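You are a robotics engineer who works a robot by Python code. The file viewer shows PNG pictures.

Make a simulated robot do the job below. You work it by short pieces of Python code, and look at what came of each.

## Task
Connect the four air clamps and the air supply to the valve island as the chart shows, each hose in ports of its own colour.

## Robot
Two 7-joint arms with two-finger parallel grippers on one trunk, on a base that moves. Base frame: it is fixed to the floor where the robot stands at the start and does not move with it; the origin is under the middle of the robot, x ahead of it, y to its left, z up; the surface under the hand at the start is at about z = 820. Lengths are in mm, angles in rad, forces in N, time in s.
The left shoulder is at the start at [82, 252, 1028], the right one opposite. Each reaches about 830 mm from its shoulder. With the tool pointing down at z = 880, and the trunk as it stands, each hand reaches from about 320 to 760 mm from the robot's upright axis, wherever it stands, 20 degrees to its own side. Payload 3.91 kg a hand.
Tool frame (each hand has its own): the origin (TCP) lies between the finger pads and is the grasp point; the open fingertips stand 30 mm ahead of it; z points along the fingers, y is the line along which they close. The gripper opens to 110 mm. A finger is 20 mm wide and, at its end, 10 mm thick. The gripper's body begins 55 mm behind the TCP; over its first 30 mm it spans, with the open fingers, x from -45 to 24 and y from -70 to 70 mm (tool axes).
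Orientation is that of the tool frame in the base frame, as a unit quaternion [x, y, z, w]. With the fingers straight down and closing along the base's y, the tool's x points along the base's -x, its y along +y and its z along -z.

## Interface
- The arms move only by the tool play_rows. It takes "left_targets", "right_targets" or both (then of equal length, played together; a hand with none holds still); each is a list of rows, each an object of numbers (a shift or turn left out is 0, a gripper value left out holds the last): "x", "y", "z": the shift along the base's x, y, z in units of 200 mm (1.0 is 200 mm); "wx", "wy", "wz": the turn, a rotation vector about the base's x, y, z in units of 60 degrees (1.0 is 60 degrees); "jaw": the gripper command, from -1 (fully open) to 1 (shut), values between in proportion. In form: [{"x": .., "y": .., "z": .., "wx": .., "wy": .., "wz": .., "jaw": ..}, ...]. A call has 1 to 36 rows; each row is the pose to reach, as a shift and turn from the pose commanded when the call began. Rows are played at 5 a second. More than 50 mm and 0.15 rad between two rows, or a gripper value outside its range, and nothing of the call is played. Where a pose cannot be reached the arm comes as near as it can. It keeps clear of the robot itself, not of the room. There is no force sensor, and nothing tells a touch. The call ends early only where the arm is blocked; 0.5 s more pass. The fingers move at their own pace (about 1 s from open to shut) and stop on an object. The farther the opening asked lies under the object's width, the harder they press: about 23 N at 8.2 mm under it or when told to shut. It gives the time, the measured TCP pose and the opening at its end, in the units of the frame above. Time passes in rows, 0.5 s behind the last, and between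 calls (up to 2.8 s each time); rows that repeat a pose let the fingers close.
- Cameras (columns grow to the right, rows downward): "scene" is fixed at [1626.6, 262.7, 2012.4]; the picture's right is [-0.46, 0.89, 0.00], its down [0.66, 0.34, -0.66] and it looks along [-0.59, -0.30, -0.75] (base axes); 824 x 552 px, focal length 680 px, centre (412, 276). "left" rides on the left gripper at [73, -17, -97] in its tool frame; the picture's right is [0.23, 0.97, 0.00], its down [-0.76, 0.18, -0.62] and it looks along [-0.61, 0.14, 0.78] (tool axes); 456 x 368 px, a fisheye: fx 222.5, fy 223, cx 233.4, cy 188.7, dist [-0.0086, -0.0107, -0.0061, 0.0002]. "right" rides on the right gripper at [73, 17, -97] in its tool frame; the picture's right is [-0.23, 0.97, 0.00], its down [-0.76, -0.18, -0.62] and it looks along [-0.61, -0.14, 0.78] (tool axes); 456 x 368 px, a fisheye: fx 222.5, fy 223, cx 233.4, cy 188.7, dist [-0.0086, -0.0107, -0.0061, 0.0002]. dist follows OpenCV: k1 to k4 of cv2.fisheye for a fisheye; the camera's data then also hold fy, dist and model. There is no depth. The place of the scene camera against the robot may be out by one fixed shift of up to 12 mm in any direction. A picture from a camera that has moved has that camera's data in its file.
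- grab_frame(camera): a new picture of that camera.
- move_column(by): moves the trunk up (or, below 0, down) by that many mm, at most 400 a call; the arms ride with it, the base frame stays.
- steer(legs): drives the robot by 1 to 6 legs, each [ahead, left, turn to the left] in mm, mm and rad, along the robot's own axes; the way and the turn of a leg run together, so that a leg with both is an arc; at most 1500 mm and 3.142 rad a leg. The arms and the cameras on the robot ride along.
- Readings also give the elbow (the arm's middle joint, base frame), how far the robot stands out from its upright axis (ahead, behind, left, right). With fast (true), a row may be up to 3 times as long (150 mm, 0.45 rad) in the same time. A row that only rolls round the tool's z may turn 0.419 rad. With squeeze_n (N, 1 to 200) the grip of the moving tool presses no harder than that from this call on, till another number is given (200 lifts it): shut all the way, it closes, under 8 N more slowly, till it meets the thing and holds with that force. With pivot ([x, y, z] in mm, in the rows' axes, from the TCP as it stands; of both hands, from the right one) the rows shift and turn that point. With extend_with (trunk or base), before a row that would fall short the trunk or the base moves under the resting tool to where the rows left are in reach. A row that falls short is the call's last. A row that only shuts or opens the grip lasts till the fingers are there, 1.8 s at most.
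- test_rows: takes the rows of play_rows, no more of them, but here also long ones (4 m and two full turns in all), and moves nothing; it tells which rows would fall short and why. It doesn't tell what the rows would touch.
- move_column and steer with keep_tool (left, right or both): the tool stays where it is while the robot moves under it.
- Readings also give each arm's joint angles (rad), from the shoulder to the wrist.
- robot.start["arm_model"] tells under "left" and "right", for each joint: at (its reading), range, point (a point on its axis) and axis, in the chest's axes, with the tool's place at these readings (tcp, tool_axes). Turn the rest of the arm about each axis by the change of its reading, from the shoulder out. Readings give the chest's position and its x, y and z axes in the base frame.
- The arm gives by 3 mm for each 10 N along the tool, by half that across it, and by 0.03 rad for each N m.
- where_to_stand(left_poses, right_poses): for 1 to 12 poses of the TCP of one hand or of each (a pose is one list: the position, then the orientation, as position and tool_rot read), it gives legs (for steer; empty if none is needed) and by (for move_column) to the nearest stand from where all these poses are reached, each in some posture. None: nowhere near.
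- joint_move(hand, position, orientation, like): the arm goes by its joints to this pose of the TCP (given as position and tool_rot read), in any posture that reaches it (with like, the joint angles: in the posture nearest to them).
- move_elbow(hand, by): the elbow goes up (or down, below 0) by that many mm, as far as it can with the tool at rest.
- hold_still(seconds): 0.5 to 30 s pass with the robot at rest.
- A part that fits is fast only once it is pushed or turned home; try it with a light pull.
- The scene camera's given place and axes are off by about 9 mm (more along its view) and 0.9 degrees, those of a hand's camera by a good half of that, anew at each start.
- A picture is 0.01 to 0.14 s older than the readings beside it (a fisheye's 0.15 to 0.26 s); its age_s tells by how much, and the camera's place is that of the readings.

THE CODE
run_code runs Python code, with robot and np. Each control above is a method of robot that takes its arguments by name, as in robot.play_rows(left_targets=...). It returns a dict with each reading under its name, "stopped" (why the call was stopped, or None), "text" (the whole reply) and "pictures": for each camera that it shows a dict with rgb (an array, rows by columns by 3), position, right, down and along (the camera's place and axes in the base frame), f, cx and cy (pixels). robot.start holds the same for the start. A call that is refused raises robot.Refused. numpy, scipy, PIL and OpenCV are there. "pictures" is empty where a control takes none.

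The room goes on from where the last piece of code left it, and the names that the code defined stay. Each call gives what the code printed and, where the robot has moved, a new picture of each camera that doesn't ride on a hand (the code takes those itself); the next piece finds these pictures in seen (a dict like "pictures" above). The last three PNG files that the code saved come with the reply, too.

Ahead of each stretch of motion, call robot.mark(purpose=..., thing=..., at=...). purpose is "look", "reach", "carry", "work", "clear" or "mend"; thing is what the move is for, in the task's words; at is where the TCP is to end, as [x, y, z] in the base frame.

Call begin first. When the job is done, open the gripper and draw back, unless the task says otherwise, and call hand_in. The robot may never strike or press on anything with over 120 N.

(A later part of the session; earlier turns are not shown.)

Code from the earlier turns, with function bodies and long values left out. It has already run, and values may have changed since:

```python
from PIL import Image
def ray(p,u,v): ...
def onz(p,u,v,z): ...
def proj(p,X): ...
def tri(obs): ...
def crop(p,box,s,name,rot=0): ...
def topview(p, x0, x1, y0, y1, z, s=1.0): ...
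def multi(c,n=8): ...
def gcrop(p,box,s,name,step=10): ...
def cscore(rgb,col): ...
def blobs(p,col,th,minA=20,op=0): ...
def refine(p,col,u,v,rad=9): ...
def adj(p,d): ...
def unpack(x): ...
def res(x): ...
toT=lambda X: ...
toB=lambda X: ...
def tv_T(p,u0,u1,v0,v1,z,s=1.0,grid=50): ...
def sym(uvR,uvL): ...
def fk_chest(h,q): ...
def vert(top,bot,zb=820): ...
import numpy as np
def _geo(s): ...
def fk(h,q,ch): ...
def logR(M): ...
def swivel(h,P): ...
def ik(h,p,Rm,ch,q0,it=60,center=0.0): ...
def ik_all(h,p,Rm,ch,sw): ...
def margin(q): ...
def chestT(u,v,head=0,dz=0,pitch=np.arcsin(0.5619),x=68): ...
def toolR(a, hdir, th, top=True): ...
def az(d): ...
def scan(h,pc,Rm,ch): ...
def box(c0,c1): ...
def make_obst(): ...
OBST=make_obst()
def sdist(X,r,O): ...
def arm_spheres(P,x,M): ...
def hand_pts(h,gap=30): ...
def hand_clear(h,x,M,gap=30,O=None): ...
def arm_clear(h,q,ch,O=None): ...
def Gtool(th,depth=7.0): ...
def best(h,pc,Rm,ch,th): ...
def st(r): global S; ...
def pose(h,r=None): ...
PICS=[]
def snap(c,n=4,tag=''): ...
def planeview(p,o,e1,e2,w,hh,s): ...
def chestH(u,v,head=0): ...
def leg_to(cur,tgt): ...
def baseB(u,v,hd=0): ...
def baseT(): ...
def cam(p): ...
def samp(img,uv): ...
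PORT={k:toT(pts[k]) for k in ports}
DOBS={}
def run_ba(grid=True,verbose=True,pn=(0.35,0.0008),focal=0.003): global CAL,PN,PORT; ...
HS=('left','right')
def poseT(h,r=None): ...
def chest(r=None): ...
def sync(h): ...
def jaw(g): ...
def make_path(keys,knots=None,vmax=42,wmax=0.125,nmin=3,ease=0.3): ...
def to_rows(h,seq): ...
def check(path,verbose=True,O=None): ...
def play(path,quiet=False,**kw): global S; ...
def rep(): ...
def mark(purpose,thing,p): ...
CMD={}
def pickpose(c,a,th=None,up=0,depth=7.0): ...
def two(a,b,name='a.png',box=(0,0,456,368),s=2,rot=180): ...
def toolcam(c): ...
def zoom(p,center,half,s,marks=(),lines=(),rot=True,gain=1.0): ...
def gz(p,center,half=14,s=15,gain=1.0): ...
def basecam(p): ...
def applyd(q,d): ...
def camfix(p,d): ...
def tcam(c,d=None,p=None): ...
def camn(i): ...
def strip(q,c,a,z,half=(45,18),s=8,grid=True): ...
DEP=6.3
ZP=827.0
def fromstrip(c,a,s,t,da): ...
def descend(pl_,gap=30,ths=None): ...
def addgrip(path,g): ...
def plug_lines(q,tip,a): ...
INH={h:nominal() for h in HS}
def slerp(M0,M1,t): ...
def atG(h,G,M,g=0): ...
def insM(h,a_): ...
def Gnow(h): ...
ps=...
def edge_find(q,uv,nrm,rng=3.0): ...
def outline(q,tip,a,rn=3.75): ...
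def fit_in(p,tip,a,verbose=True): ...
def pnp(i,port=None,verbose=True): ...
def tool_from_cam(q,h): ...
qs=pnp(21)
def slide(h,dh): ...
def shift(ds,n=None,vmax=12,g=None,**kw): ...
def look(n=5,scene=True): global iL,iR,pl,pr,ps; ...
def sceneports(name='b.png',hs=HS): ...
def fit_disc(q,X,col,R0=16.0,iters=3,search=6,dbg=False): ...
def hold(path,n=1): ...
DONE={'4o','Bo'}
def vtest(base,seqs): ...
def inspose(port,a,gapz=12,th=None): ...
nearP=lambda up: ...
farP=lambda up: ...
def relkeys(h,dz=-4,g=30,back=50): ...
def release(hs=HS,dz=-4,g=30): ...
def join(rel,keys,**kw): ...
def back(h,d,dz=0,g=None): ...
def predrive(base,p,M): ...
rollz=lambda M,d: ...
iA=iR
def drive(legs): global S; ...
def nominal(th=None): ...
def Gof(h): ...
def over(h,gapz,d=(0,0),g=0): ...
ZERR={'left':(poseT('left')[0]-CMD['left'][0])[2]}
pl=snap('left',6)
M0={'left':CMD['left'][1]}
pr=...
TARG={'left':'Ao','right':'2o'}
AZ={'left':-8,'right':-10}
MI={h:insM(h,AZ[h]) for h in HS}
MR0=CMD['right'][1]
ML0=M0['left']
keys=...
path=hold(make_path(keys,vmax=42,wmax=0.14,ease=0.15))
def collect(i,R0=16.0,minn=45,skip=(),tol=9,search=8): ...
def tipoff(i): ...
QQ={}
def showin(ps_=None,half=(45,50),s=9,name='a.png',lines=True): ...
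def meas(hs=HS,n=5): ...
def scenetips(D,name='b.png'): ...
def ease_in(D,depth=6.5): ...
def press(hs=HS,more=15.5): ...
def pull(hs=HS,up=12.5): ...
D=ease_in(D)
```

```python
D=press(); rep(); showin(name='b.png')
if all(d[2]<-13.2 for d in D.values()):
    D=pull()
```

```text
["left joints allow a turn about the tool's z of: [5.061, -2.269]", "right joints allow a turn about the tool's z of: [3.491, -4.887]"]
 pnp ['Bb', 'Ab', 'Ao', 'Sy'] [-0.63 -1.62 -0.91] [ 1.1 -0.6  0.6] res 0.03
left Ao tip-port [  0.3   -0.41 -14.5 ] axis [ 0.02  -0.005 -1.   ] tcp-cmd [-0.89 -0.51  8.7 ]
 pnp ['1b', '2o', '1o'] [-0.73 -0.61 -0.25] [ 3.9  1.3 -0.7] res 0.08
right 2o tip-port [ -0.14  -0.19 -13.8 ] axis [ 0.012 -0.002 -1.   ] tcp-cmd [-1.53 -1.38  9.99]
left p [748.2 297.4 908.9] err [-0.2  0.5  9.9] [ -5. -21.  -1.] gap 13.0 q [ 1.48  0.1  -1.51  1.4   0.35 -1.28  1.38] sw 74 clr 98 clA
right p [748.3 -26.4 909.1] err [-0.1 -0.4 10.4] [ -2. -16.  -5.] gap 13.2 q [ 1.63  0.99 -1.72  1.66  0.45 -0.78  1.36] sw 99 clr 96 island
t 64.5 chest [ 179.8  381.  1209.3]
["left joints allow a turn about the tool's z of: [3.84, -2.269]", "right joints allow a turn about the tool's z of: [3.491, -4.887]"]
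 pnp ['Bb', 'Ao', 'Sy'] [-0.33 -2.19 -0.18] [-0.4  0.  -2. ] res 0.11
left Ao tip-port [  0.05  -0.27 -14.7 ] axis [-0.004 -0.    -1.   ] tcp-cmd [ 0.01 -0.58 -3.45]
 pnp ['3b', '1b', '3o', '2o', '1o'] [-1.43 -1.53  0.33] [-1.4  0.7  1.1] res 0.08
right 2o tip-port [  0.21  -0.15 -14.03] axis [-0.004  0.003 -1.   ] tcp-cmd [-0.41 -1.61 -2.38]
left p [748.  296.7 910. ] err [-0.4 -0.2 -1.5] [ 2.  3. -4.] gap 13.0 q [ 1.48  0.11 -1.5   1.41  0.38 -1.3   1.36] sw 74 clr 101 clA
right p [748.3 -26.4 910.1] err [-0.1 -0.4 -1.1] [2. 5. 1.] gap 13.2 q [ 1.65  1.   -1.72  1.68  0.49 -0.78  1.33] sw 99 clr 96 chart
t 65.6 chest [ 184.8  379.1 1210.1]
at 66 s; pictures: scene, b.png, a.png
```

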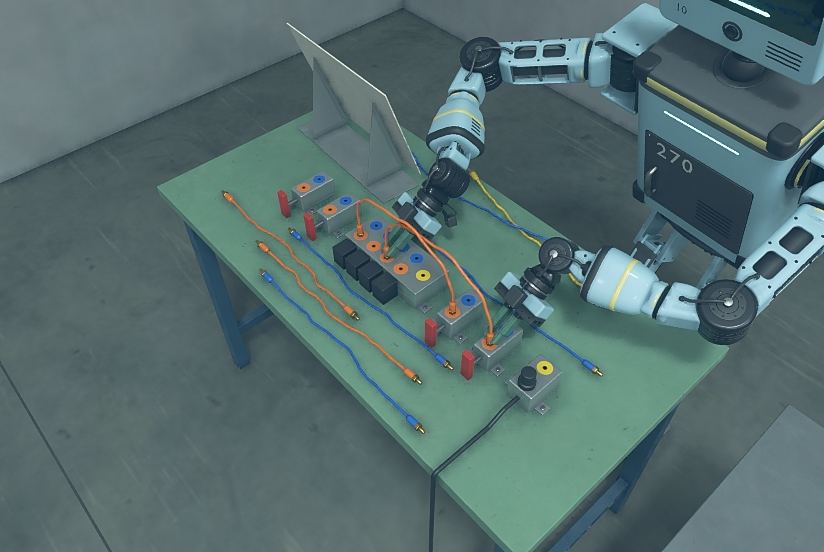

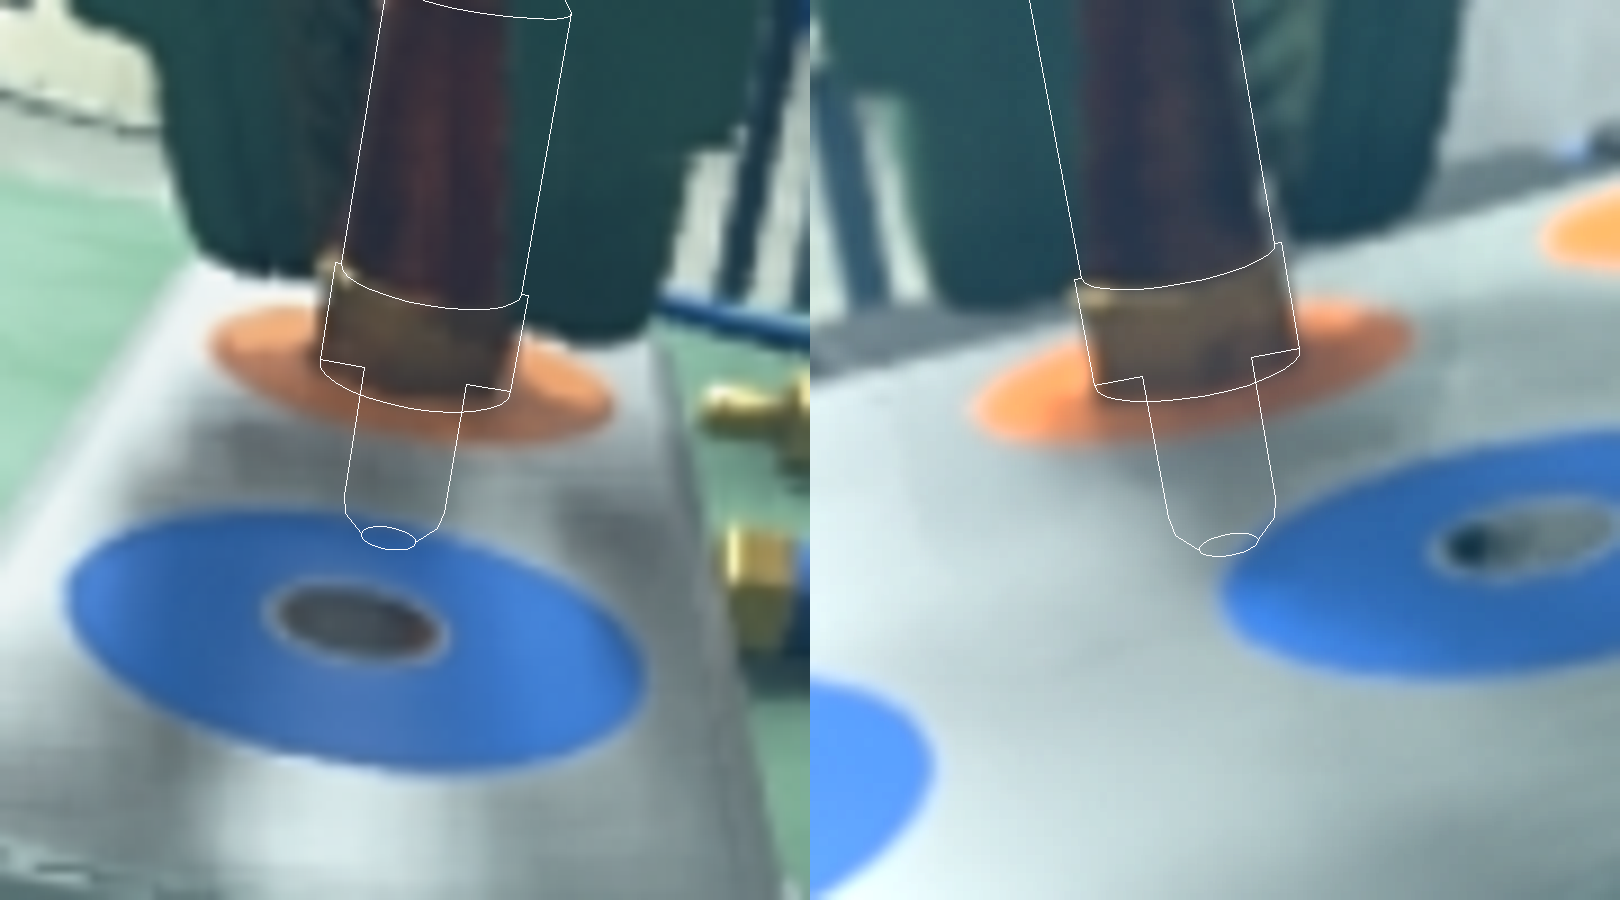

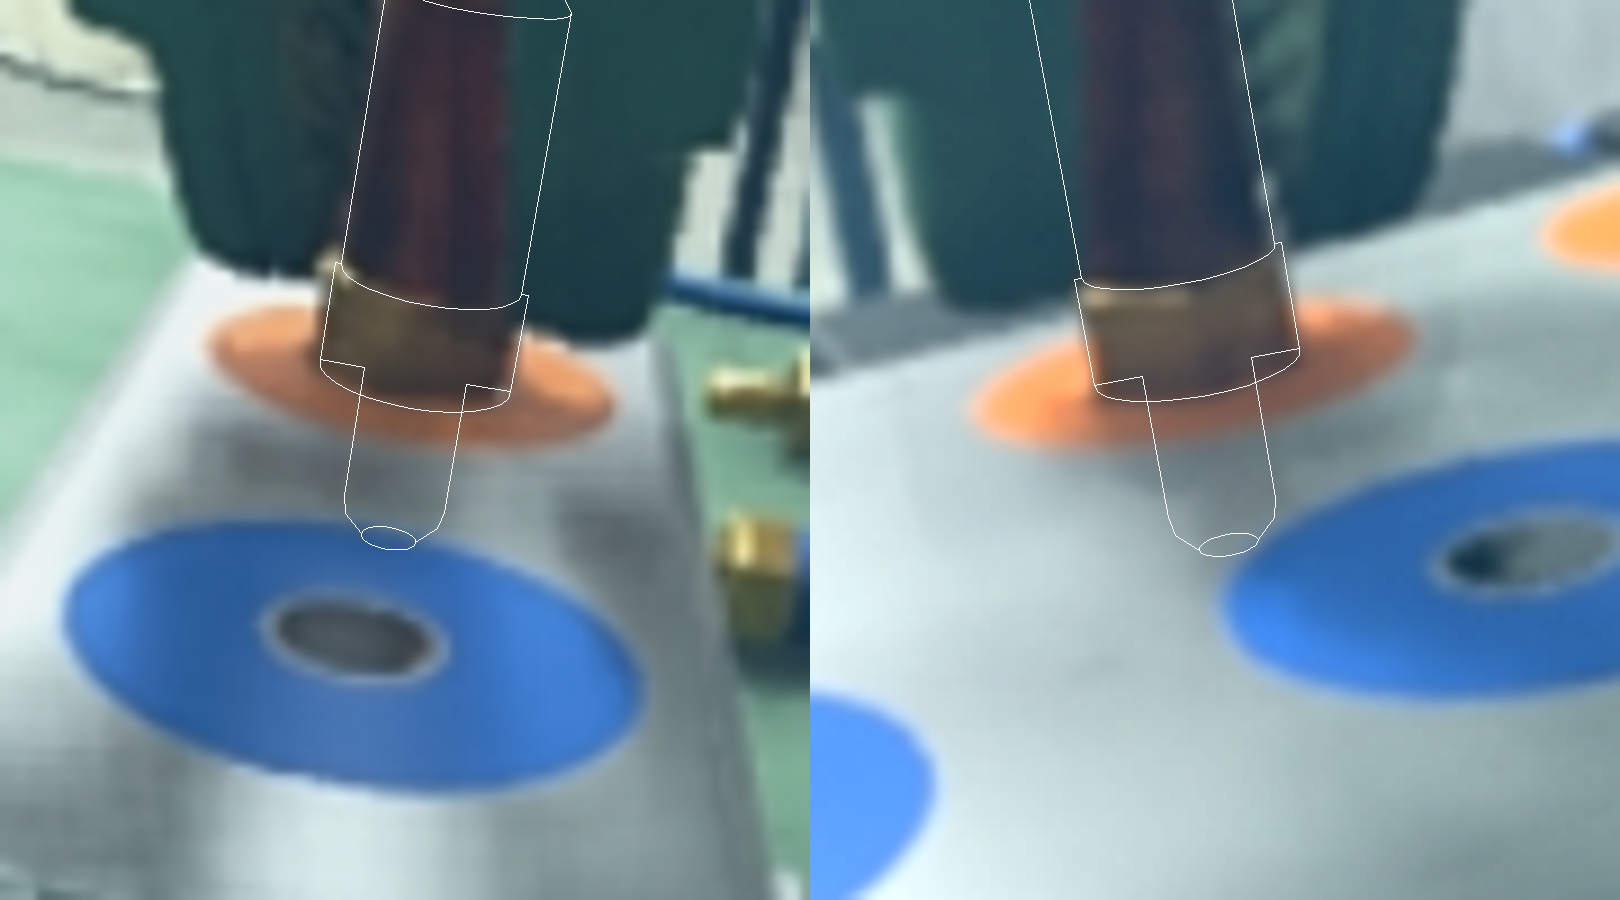

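```python
path=shift({h:[0,0,2.5] for h in HS},n=2,vmax=6,ease=0); play(path,quiet=True); D=meas(); rep()
colL=[strip(camn(i),(631,452),90,ZP) for i in (10,16,0)]
colR=[strip(cam(PICS[i]),(632,-52),-90,ZP) for i in (17,iA,0)]
Image.fromarray(np.hstack([np.vstack(colL),np.vstack(colR)])).save('b.png')
```

```text
["left joints allow a turn about the tool's z of: [3.84, -2.269]", "right joints allow a turn about the tool's z of: [3.491, -4.887]"]
 pnp ['Ao', 'Sy'] [ 0.05 -2.09 -0.27] [ 1.4  0.5 -1.5] res 0.01
left Ao tip-port [  0.15  -0.27 -14.06] axis [-0.013  0.003 -1.   ] tcp-cmd [ 0.55 -0.78 -5.1 ]
 pnp ['3b', '1b', '3o', '2o', '1o'] [-0.79 -1.63  0.05] [-1.5  0.3  1. ] res 0.08
right 2o tip-port [  0.14  -0.15 -14.  ] axis [-0.008  0.005 -1.   ] tcp-cmd [-0.29 -1.72 -4.75]
left p [749.  296.4 910.2] err [ 0.6 -0.5 -3.8] [ 5. 11. -2.] gap 13.0 q [ 1.5   0.1  -1.52  1.41  0.4  -1.31  1.37] sw 75 clr 103 clA
right p [748.5 -26.5 910.3] err [ 0.1 -0.6 -3.4] [ 3. 10.  2.] gap 13.2 q [ 1.65  1.   -1.72  1.68  0.5  -0.79  1.33] sw 99 clr 97 chart
t 66.3 chest [ 185.6  380.3 1209.3]
at 66 s; pictures: scene, a.png, b.png
```

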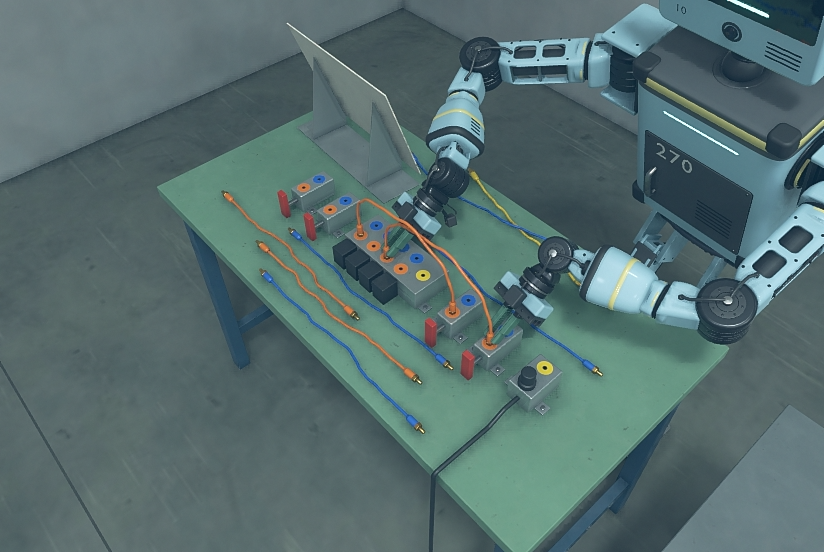

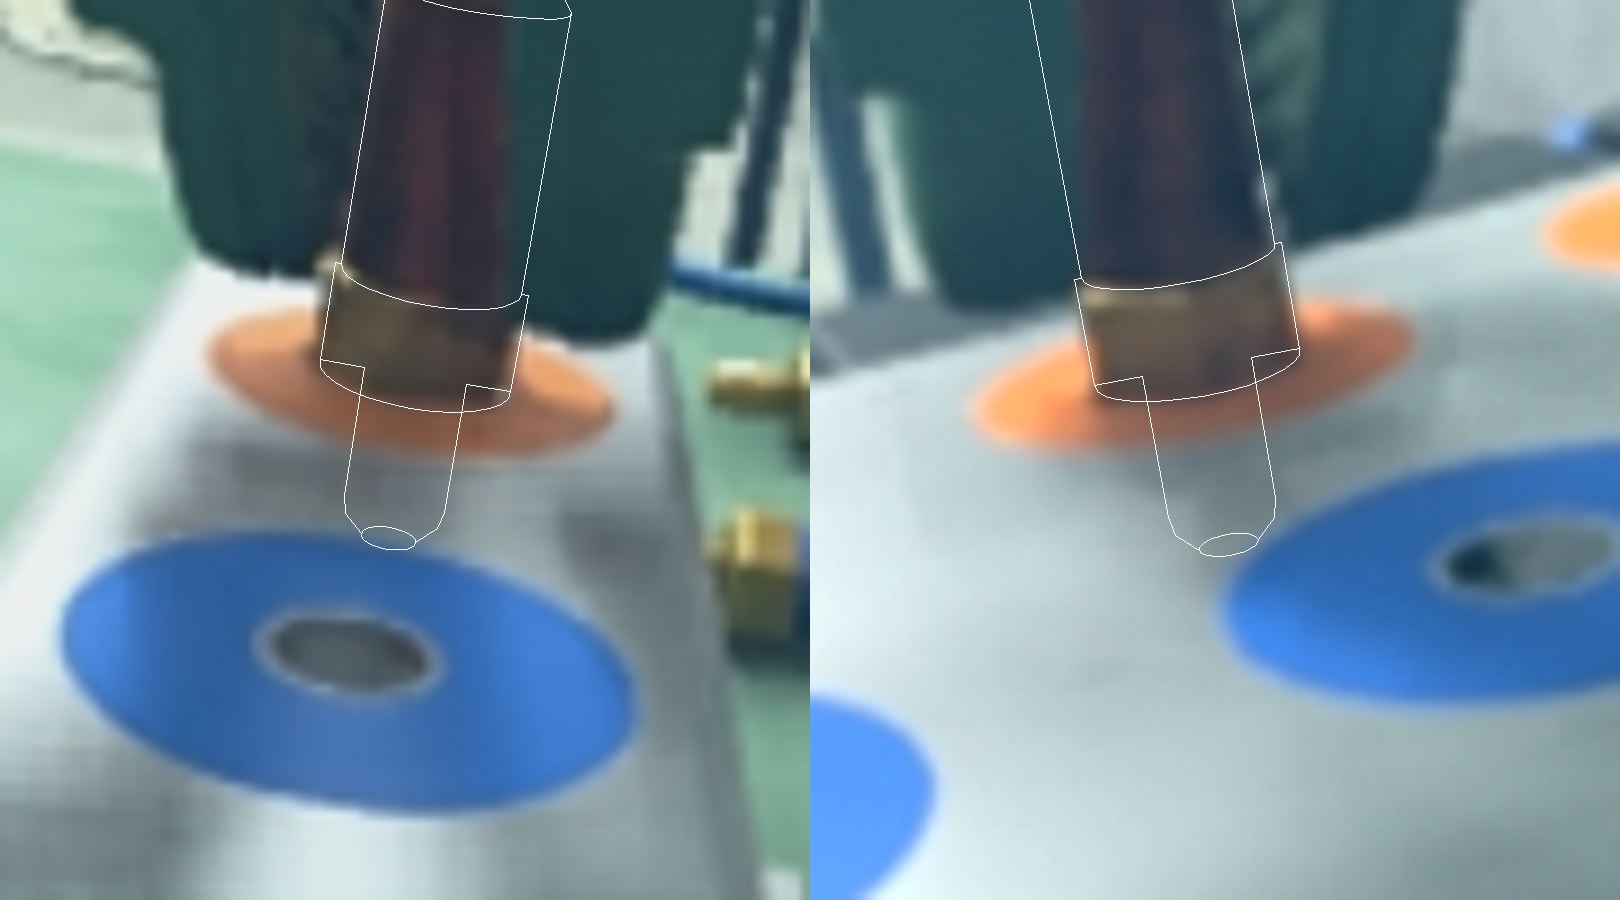

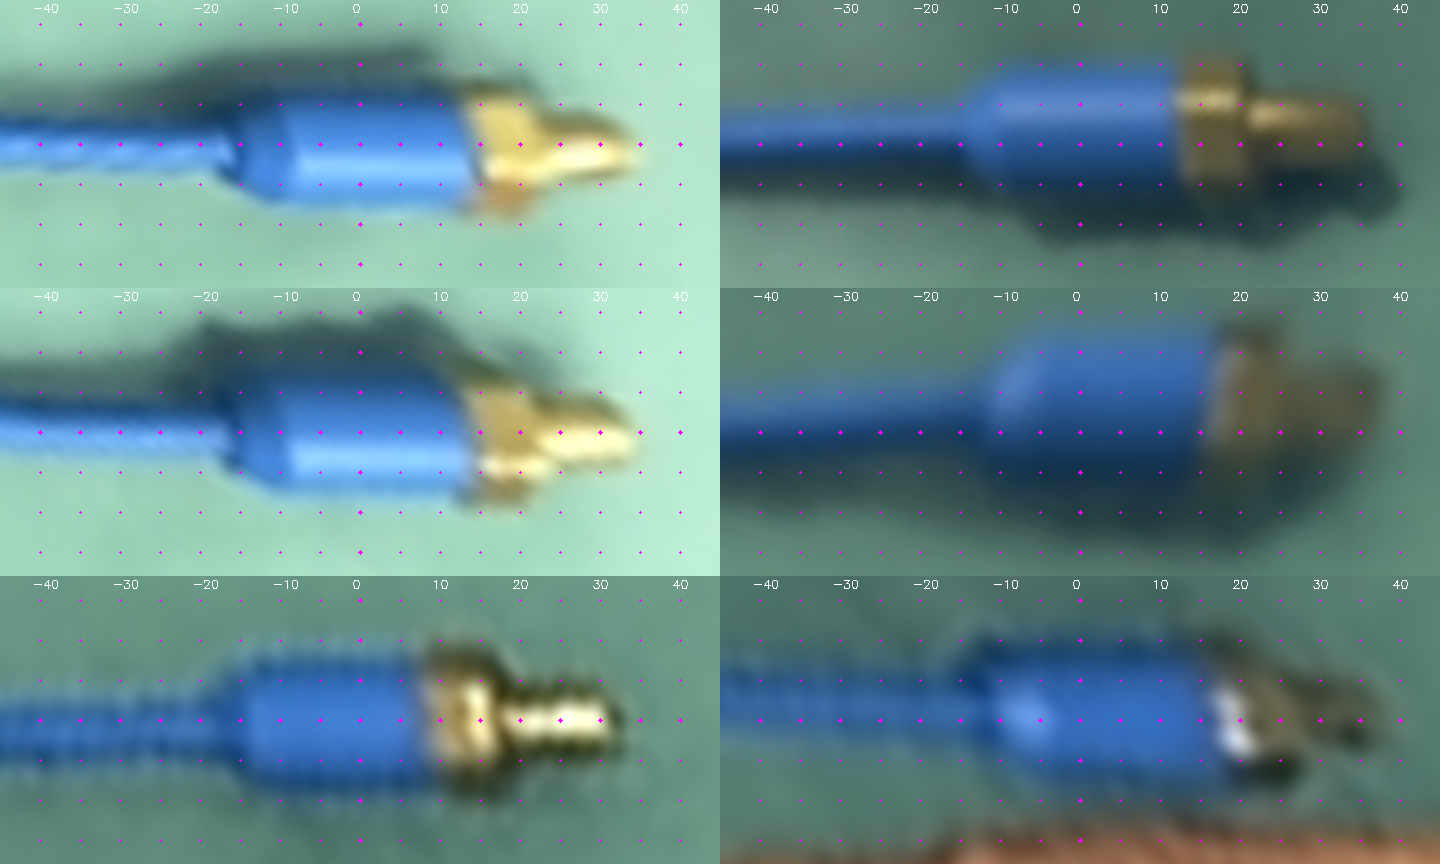

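```python
DONE|={'2o','Ao'}
def upd_obst():
    O=OBST; ub=PORT['2b'][0]
    O['island']=box((ub-27,-154,820),(ub+75,92,874)); O['sol']=box((ub+75,-150,820),(ub+119,38,870))
    for n in 'ABCD':
        u,v,_=PORT[n+'b']; O['cl'+n]=box((u-27,v-21,820),(u+75,v+21,874)); O['red'+n]=box((u+103,v-11.5,820),(u+119.5,v+11.5,897))
    O['supply']=box((713,381,820),(806,438,874)); O['knob']=box((766,391,874),(806,428,920))
    for k in DONE: O['plug'+k]=box(PORT[k]-[8,8,0],PORT[k]+[8,8,38])
upd_obst()
keys={'left':[back('left',50,-4)],'right':[back('right',50,-4)]}
mark('clear','second orange hose',keys['right'][0][0])
play(join(release(),keys,vmax=25),quiet=True); look(3); two(pl,pr,'a.png')
THH={'left':48,'right':50}; PK={'left':(np.array([631.3,451,ZP]),83),'right':(np.array([634,-53,ZP]),-76)}
def hoverkeys(PK,up=55,g=40):
    return {h:[(*pickpose(c,a,THH[h],up=up,depth=DEP),g)] for h,(c,a) in PK.items()}
keys=hoverkeys(PK)
for h in HS:
    p,M,g=keys[h][0]; keys[h].insert(0,((p+CMD[h][0])/2+[-18,0,22],slerp(CMD[h][1],M,0.45),g))
path=hold(make_path(keys,vmax=40,wmax=0.14,ease=0.2)); rp=check(path)
for h,(c,a) in PK.items(): print(h,hand_clear(h,*pickpose(c,a,THH[h],depth=DEP),30,{k:v for k,v in OBST.items() if k!='table'}))
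```

```text
["left joints allow a turn about the tool's z of: [4.014, -2.269]", "right joints allow a turn about the tool's z of: [3.491, -4.887]"]
left rows 21 arm (117, 'clA', 10, 19) hand (51, 'plugAo', 83, 0) margin 0.06 err 0.000 [ 1.77  0.06 -1.89  1.4   1.32 -1.95 -0.24] sw 100
right rows 21 arm (112, 'chart', 6, 0) hand (39, 'island', 69, 20) margin 0.45 err 0.000 [ 1.95  0.82 -2.11  1.79  0.96 -1.56 -0.76] sw 111
arm-arm 138
every row is in reach
left (np.float64(23.984964303531456), 'supply', 56)
right (np.float64(11.020980904477469), 'island', 0)
at 68 s; pictures: scene, a.png
```

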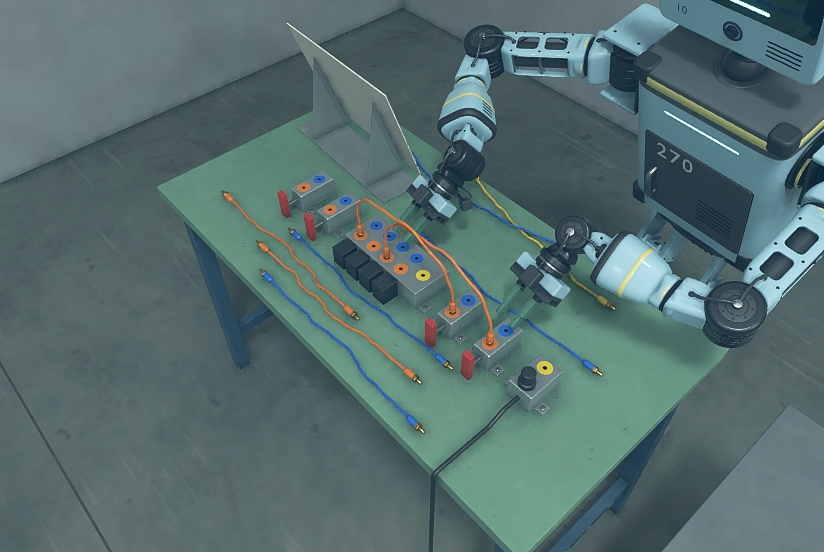

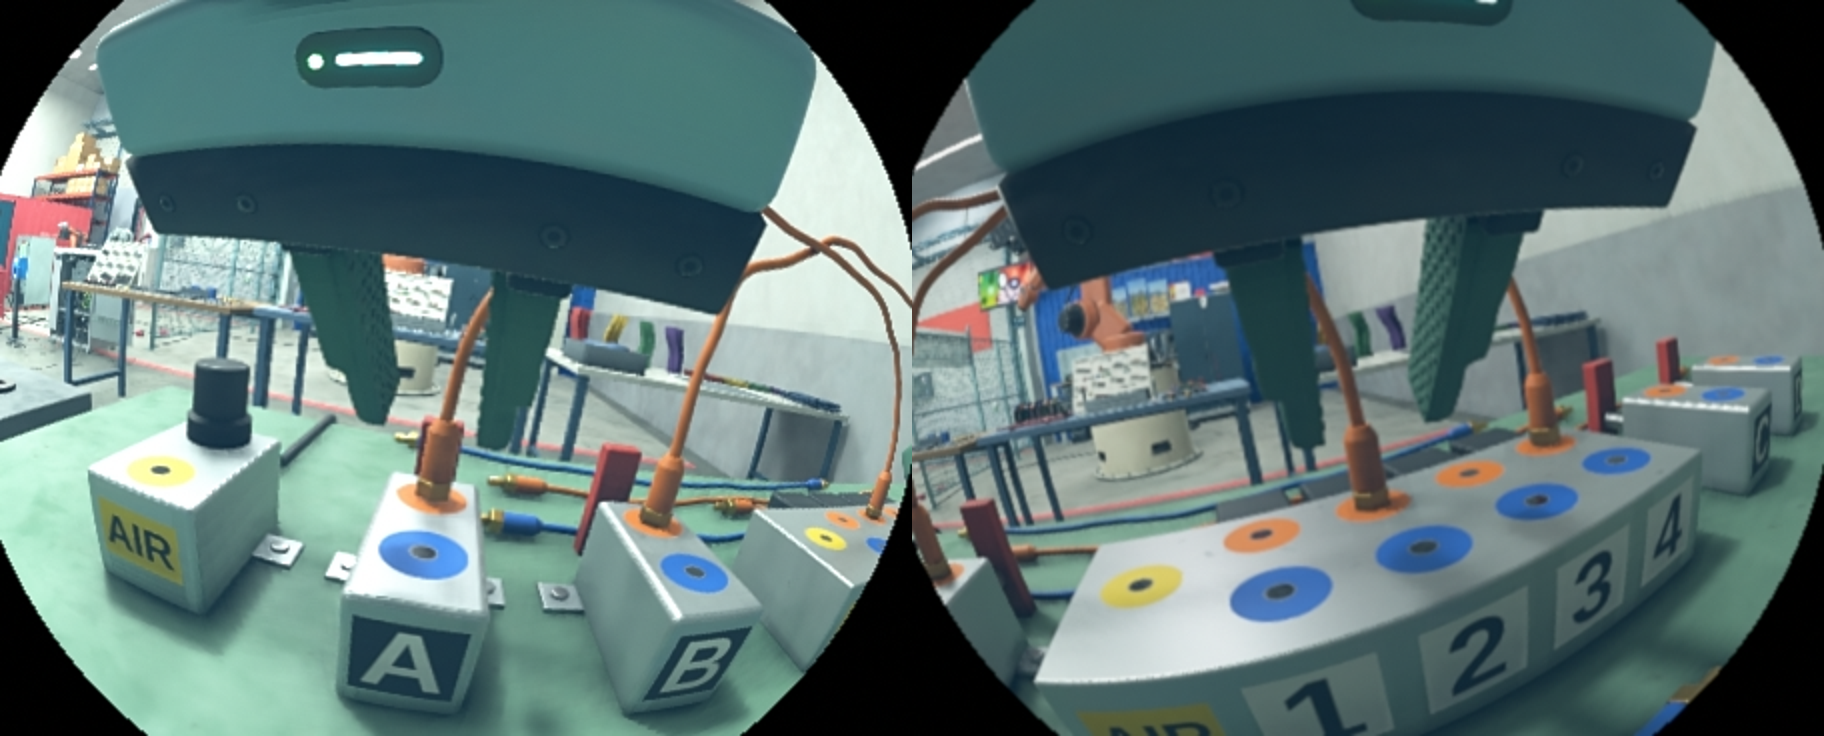

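```python
mark('reach','blue hose',pickpose(*PK['right'],THH['right'],depth=DEP)[0])
play(path); look(5)
def strips(PK,dirs,name='a.png'):
    cols=[np.vstack([strip(cam(p),PK[h][0],dirs[h],ZP) for p in ({'left':pl,'right':pr}[h],ps)]) for h in PK]
    Image.fromarray(np.hstack(cols)).save(name)
strips(PK,{'left':90,'right':-90}); two(pl,pr,'b.png')
```

```text
["left joints allow a turn about the tool's z of: [2.793, -3.142]", "right joints allow a turn about the tool's z of: [5.411, -2.269]"]
left p [628.6 437.2 904.3] err [-1.1 -0.6 -0.4] [2. 2. 7.] gap 39.6 q [ 1.87  0.01 -2.03  1.4   1.46 -1.83 -0.22] sw 110 clr 116 clA
right p [631.4 -42.5 905.1] err [ 0.5 -1.9 -0. ] [ 2. -1.  3.] gap 39.4 q [ 1.98  0.8  -2.15  1.79  0.97 -1.53 -0.75] sw 113 clr 122 island
t 72.5 chest [ 182.9  379.7 1208.8]
at 72 s; pictures: scene, a.png, b.png
```

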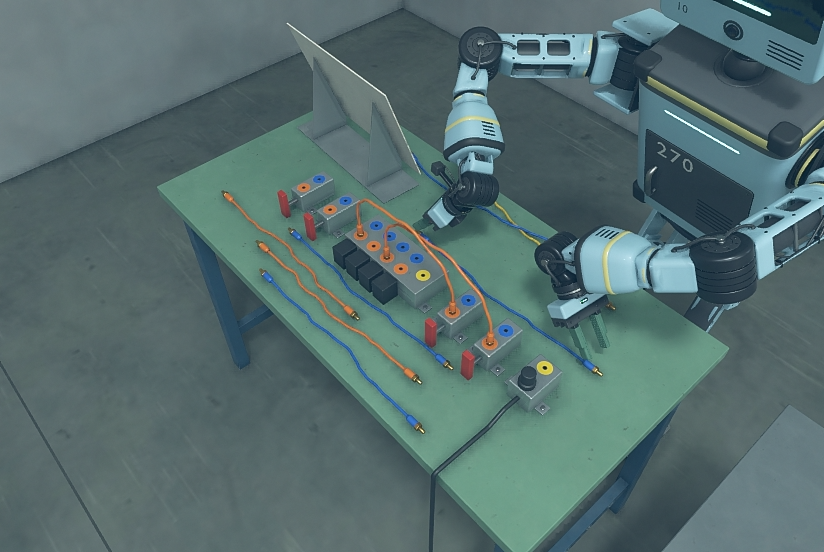

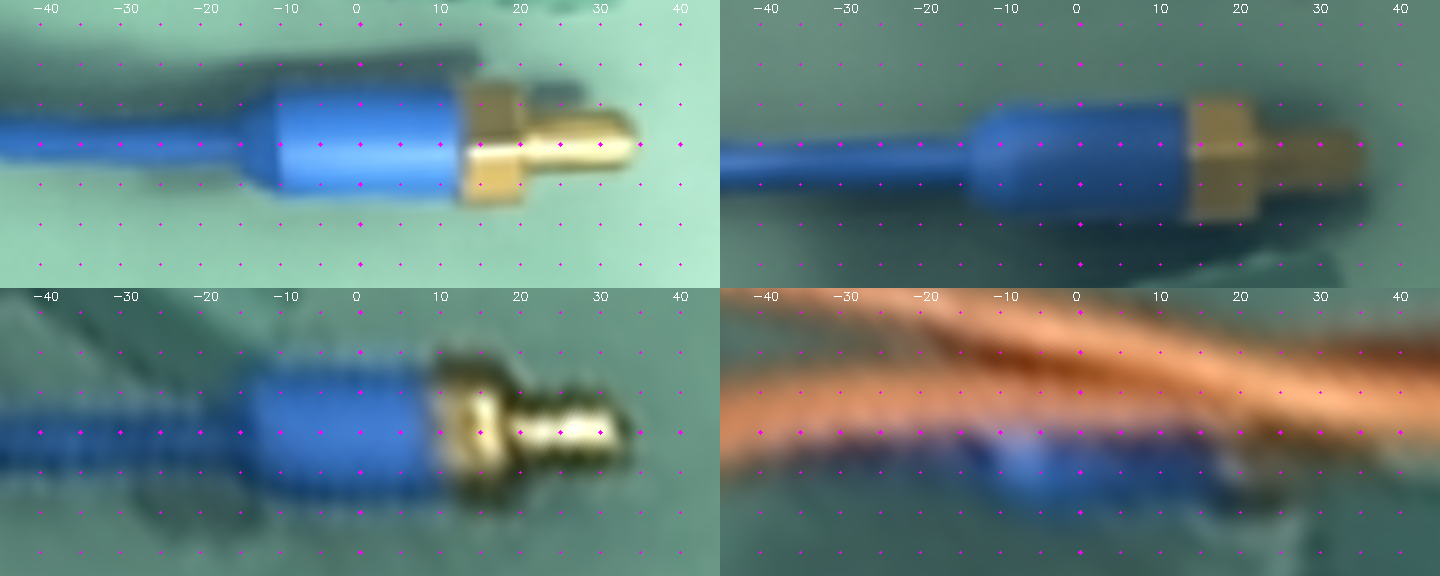

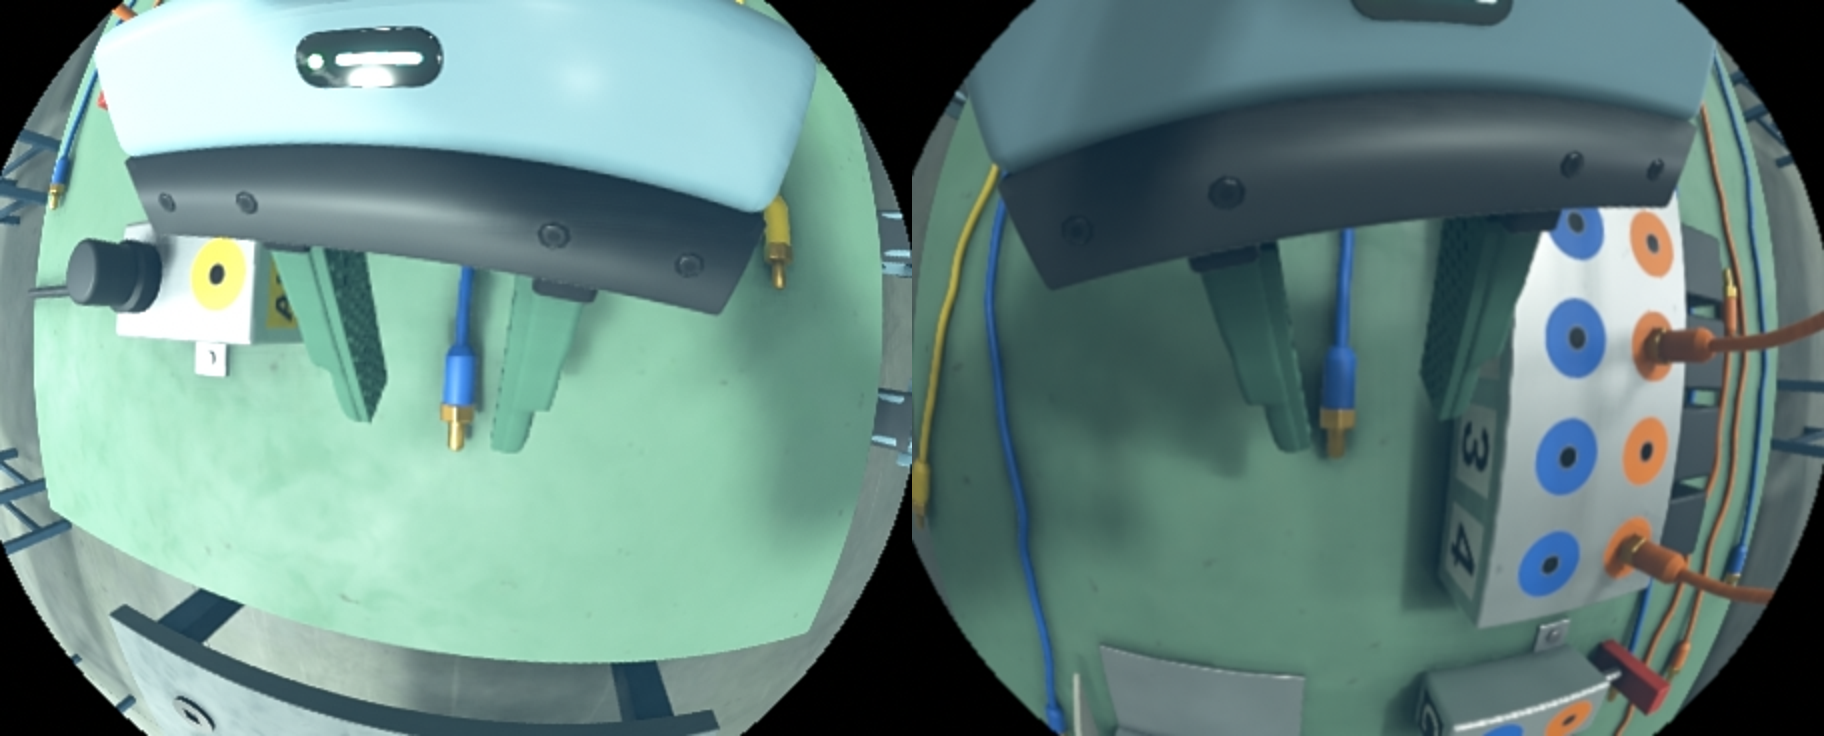

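```python
def adjust(h,d,hexs,t):
    c,a=PK[h]; X,_=fromstrip(c,d,hexs-13,t,0); PK[h]=(X,a)
def grab(PK,gap=30):
    global pl,pr
    path=descend(PK,gap=gap,ths=THH); rp=check(path)
    if 'every row' not in robot.test_rows(**{h+'_targets':to_rows(h,path[h]) for h in path})['text'] or min(rp[h][1][0] for h in rp)<2: print('NOT PLAYED'); return
    play(addgrip(path,0)); look(5)
    for h in PK: INH[h]=nominal(THH[h]); ZERR[h]=(poseT(h)[0]-CMD[h][0])[2]
    showin()
    for p in (pl,pr):
        if p['cam'] in PK: print('nominal',INH[p['cam']][0].round(2)); fit_in(p,*INH[p['cam']])
adjust('left',90,12.5,0.2); adjust('right',-90,13.5,-1.7); grab(PK,32)
```

```text
left rows 4 arm (73, 'clA', 10, 3) hand (15, 'table', 69, 3) margin 0.19 err 0.000 [ 1.77 -0.03 -2.09  1.29  1.4  -1.76 -0.24] sw 110
right rows 4 arm (80, 'island', 10, 3) hand (13, 'island', 0, 3) margin 0.41 err 0.000 [ 1.85  0.76 -2.15  1.7   0.91 -1.46 -0.71] sw 115
arm-arm 138
every row is in reach
["left joints allow a turn about the tool's z of: [2.793, -3.316]", "right joints allow a turn about the tool's z of: [5.236, -2.443]"]
left p [629.6 436.7 850.5] err [ 0.1 -0.6  0.8] [ 3. -0. -4.] gap 13.1 q [ 1.76 -0.02 -2.07  1.3   1.39 -1.77 -0.24] sw 109 clr 74 clA
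right p [628.4 -41.4 850.5] err [-0.8 -0.3  0.4] [ 1. -3.  3.] gap 13.3 q [ 1.86  0.76 -2.16  1.7   0.91 -1.46 -0.7 ] sw 115 clr 80 island
t 74.5 chest [ 182.7  379.7 1208.7]
nominal [20.72  0.   49.18]
left tip [19.27 -0.68 47.88] dia 6.15 hex [-0.94  0.69] sd 0.11 0.06 0.16
nominal [21.71  0.   48.39]
right tip [22.11 -0.01 48.72] dia 7.72 hex [ 0.44 -0.36] sd 0.04 0.11 0.05
at 74 s; pictures: scene, a.png
```

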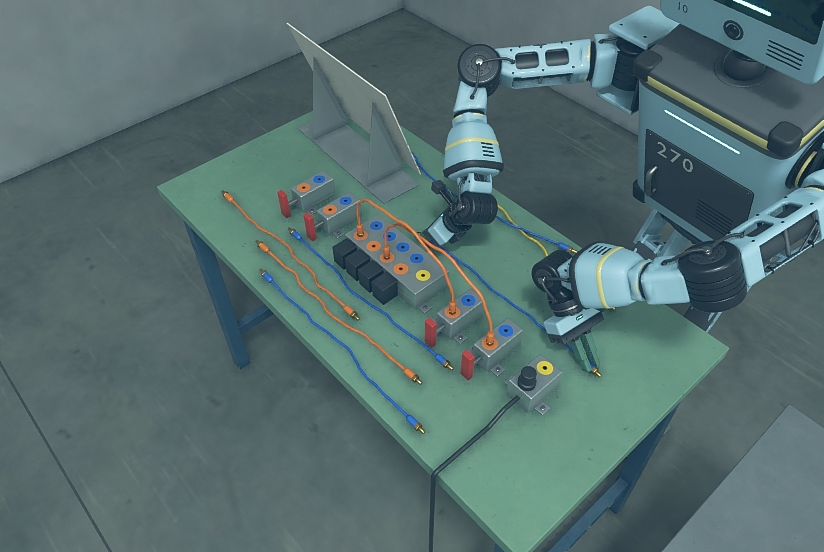

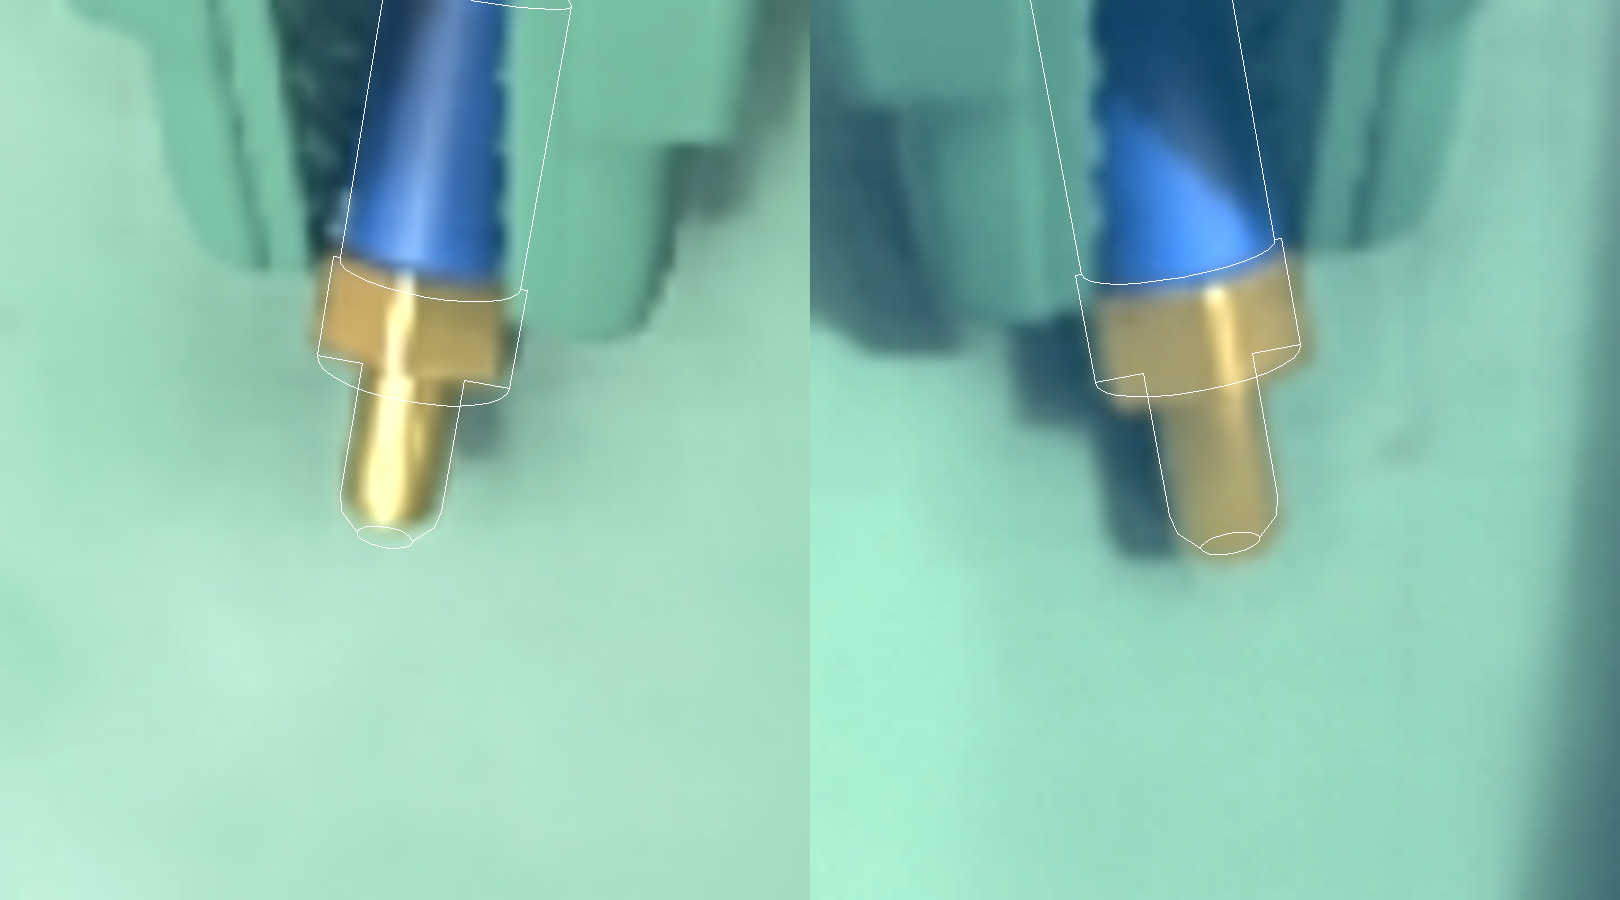

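```python
def setin(h,ax,lat,dh=None):
    tip,a=nominal(THH[h]); INH[h]=(tip+ax*a+[0,lat,0],a); slide(h,0.7*ZERR[h] if dh is None else dh)
def carry(mid,pre,gapz=7,t=(0.5,0.92),sgn=1,**kw):
    keys={}
    for h in mid:
        MI[h]=insM(h,AZ[h]); M0_=CMD[h][1]; G0=Gnow(h); m=np.array(mid[h],float); inw=m-G0; inw[2]=0
        d=-4*az(AZ[h])
        keys[h]=[atG(h,G0+[0,0,22]+0.07*inw,M0_),atG(h,m,slerp(M0_,MI[h],t[0])),atG(h,pre[h],slerp(M0_,MI[h],t[1])),over(h,22,d[:2]),over(h,gapz)]
    path=hold(make_path(keys,vmax=42,wmax=0.14,ease=0.15)); rp=check(path,**kw)
    if len(mid)==2: print([int(np.linalg.norm(a[0]+a[1]@Gof('left')-b[0]-b[1]@Gof('right'))) for a,b in zip(path['left'],path['right'])])
    return path,rp
def arrive(path):
    play(path); D=meas(tuple(path)); scenetips(D); two(pl,pr,'c.png')
    for p in (pl,pr):
        if p['cam'] in path: print('model',INH[p['cam']][0].round(2)); fit_in(p,*INH[p['cam']])
    return D
setin('left',-1.5,0.2); setin('right',0.5,-0.15)
TARG={'left':'Ab','right':'2b'}; AZ={'left':-8,'right':-12}
path,rp=carry({'left':(600,375,945),'right':(600,-30,945)},{'left':(675,305,955),'right':(675,-25,955)})
if min(rp[h][0][0] for h in rp)>30 and min(rp[h][1][0] for h in rp)>5:
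    mark('carry','blue hose',over('right',-14)[0]); D=arrive(path)
```

```text
left rows 28 arm (80, 'clA', 10, 0) hand (24, 'table', 69, 0) margin 0.18 err 0.000 [ 1.72  0.12 -1.81  1.62  0.51 -1.35  1.7 ] sw 93
right rows 28 arm (87, 'island', 10, 0) hand (18, 'island', 0, 0) margin 0.33 err 0.000 [ 1.6   1.12 -1.66  1.9   0.41 -0.91  1.4 ] sw 97
arm-arm 126
every row is in reach
[500, 495, 489, 481, 473, 465, 457, 449, 441, 433, 425, 417, 409, 401, 393, 385, 376, 368, 360, 352, 344, 337, 331, 326, 324, 324, 325, 325]
["left joints allow a turn about the tool's z of: [2.443, -2.269]", "right joints allow a turn about the tool's z of: [3.491, -4.887]"]
left p [698.3 296.6 928.5] err [-1.1  0.1  0.8] [ 5.  1. -4.] gap 13.0 q [ 1.76  0.11 -1.85  1.64  0.54 -1.34  1.74] sw 96 clr 139 clA
right p [700.3 -27.2 928.9] err [ 1.5 -0.7 -0.1] [ 2. -0.  3.] gap 13.4 q [ 1.7   1.12 -1.78  1.9   0.4  -0.89  1.46] sw 100 clr 114 chart
t 80.4 chest [ 184.9  380.8 1208.7]
 pnp ['Bb', 'Ab', 'Iy', 'Sy'] [-0.3  -1.89 -0.51] [ 1.8  1.6 -2. ] res 0.17
left Ab tip-port [-1.75 -0.2   6.44] axis [-0.003  0.003 -1.   ] tcp-cmd [-1.62 -0.29 -0.49]
right 2b tip-port [ 0.63 -0.18  7.25] axis [ 0.     0.002 -1.   ] tcp-cmd [ 0.61 -0.29  0.25]
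model [19.39  0.29 48.75]
left tip [18.9   0.08 48.31] dia 7.64 hex [-0.48  0.84] sd 0.48 0.44 0.09
model [22.   -0.19 48.98]
right tip [23.59 -0.23 50.32] dia 7.51 hex [0.5  0.92] sd 0.06 0.06 0.07
at 80 s; pictures: scene, a.png, b.png, c.png
```

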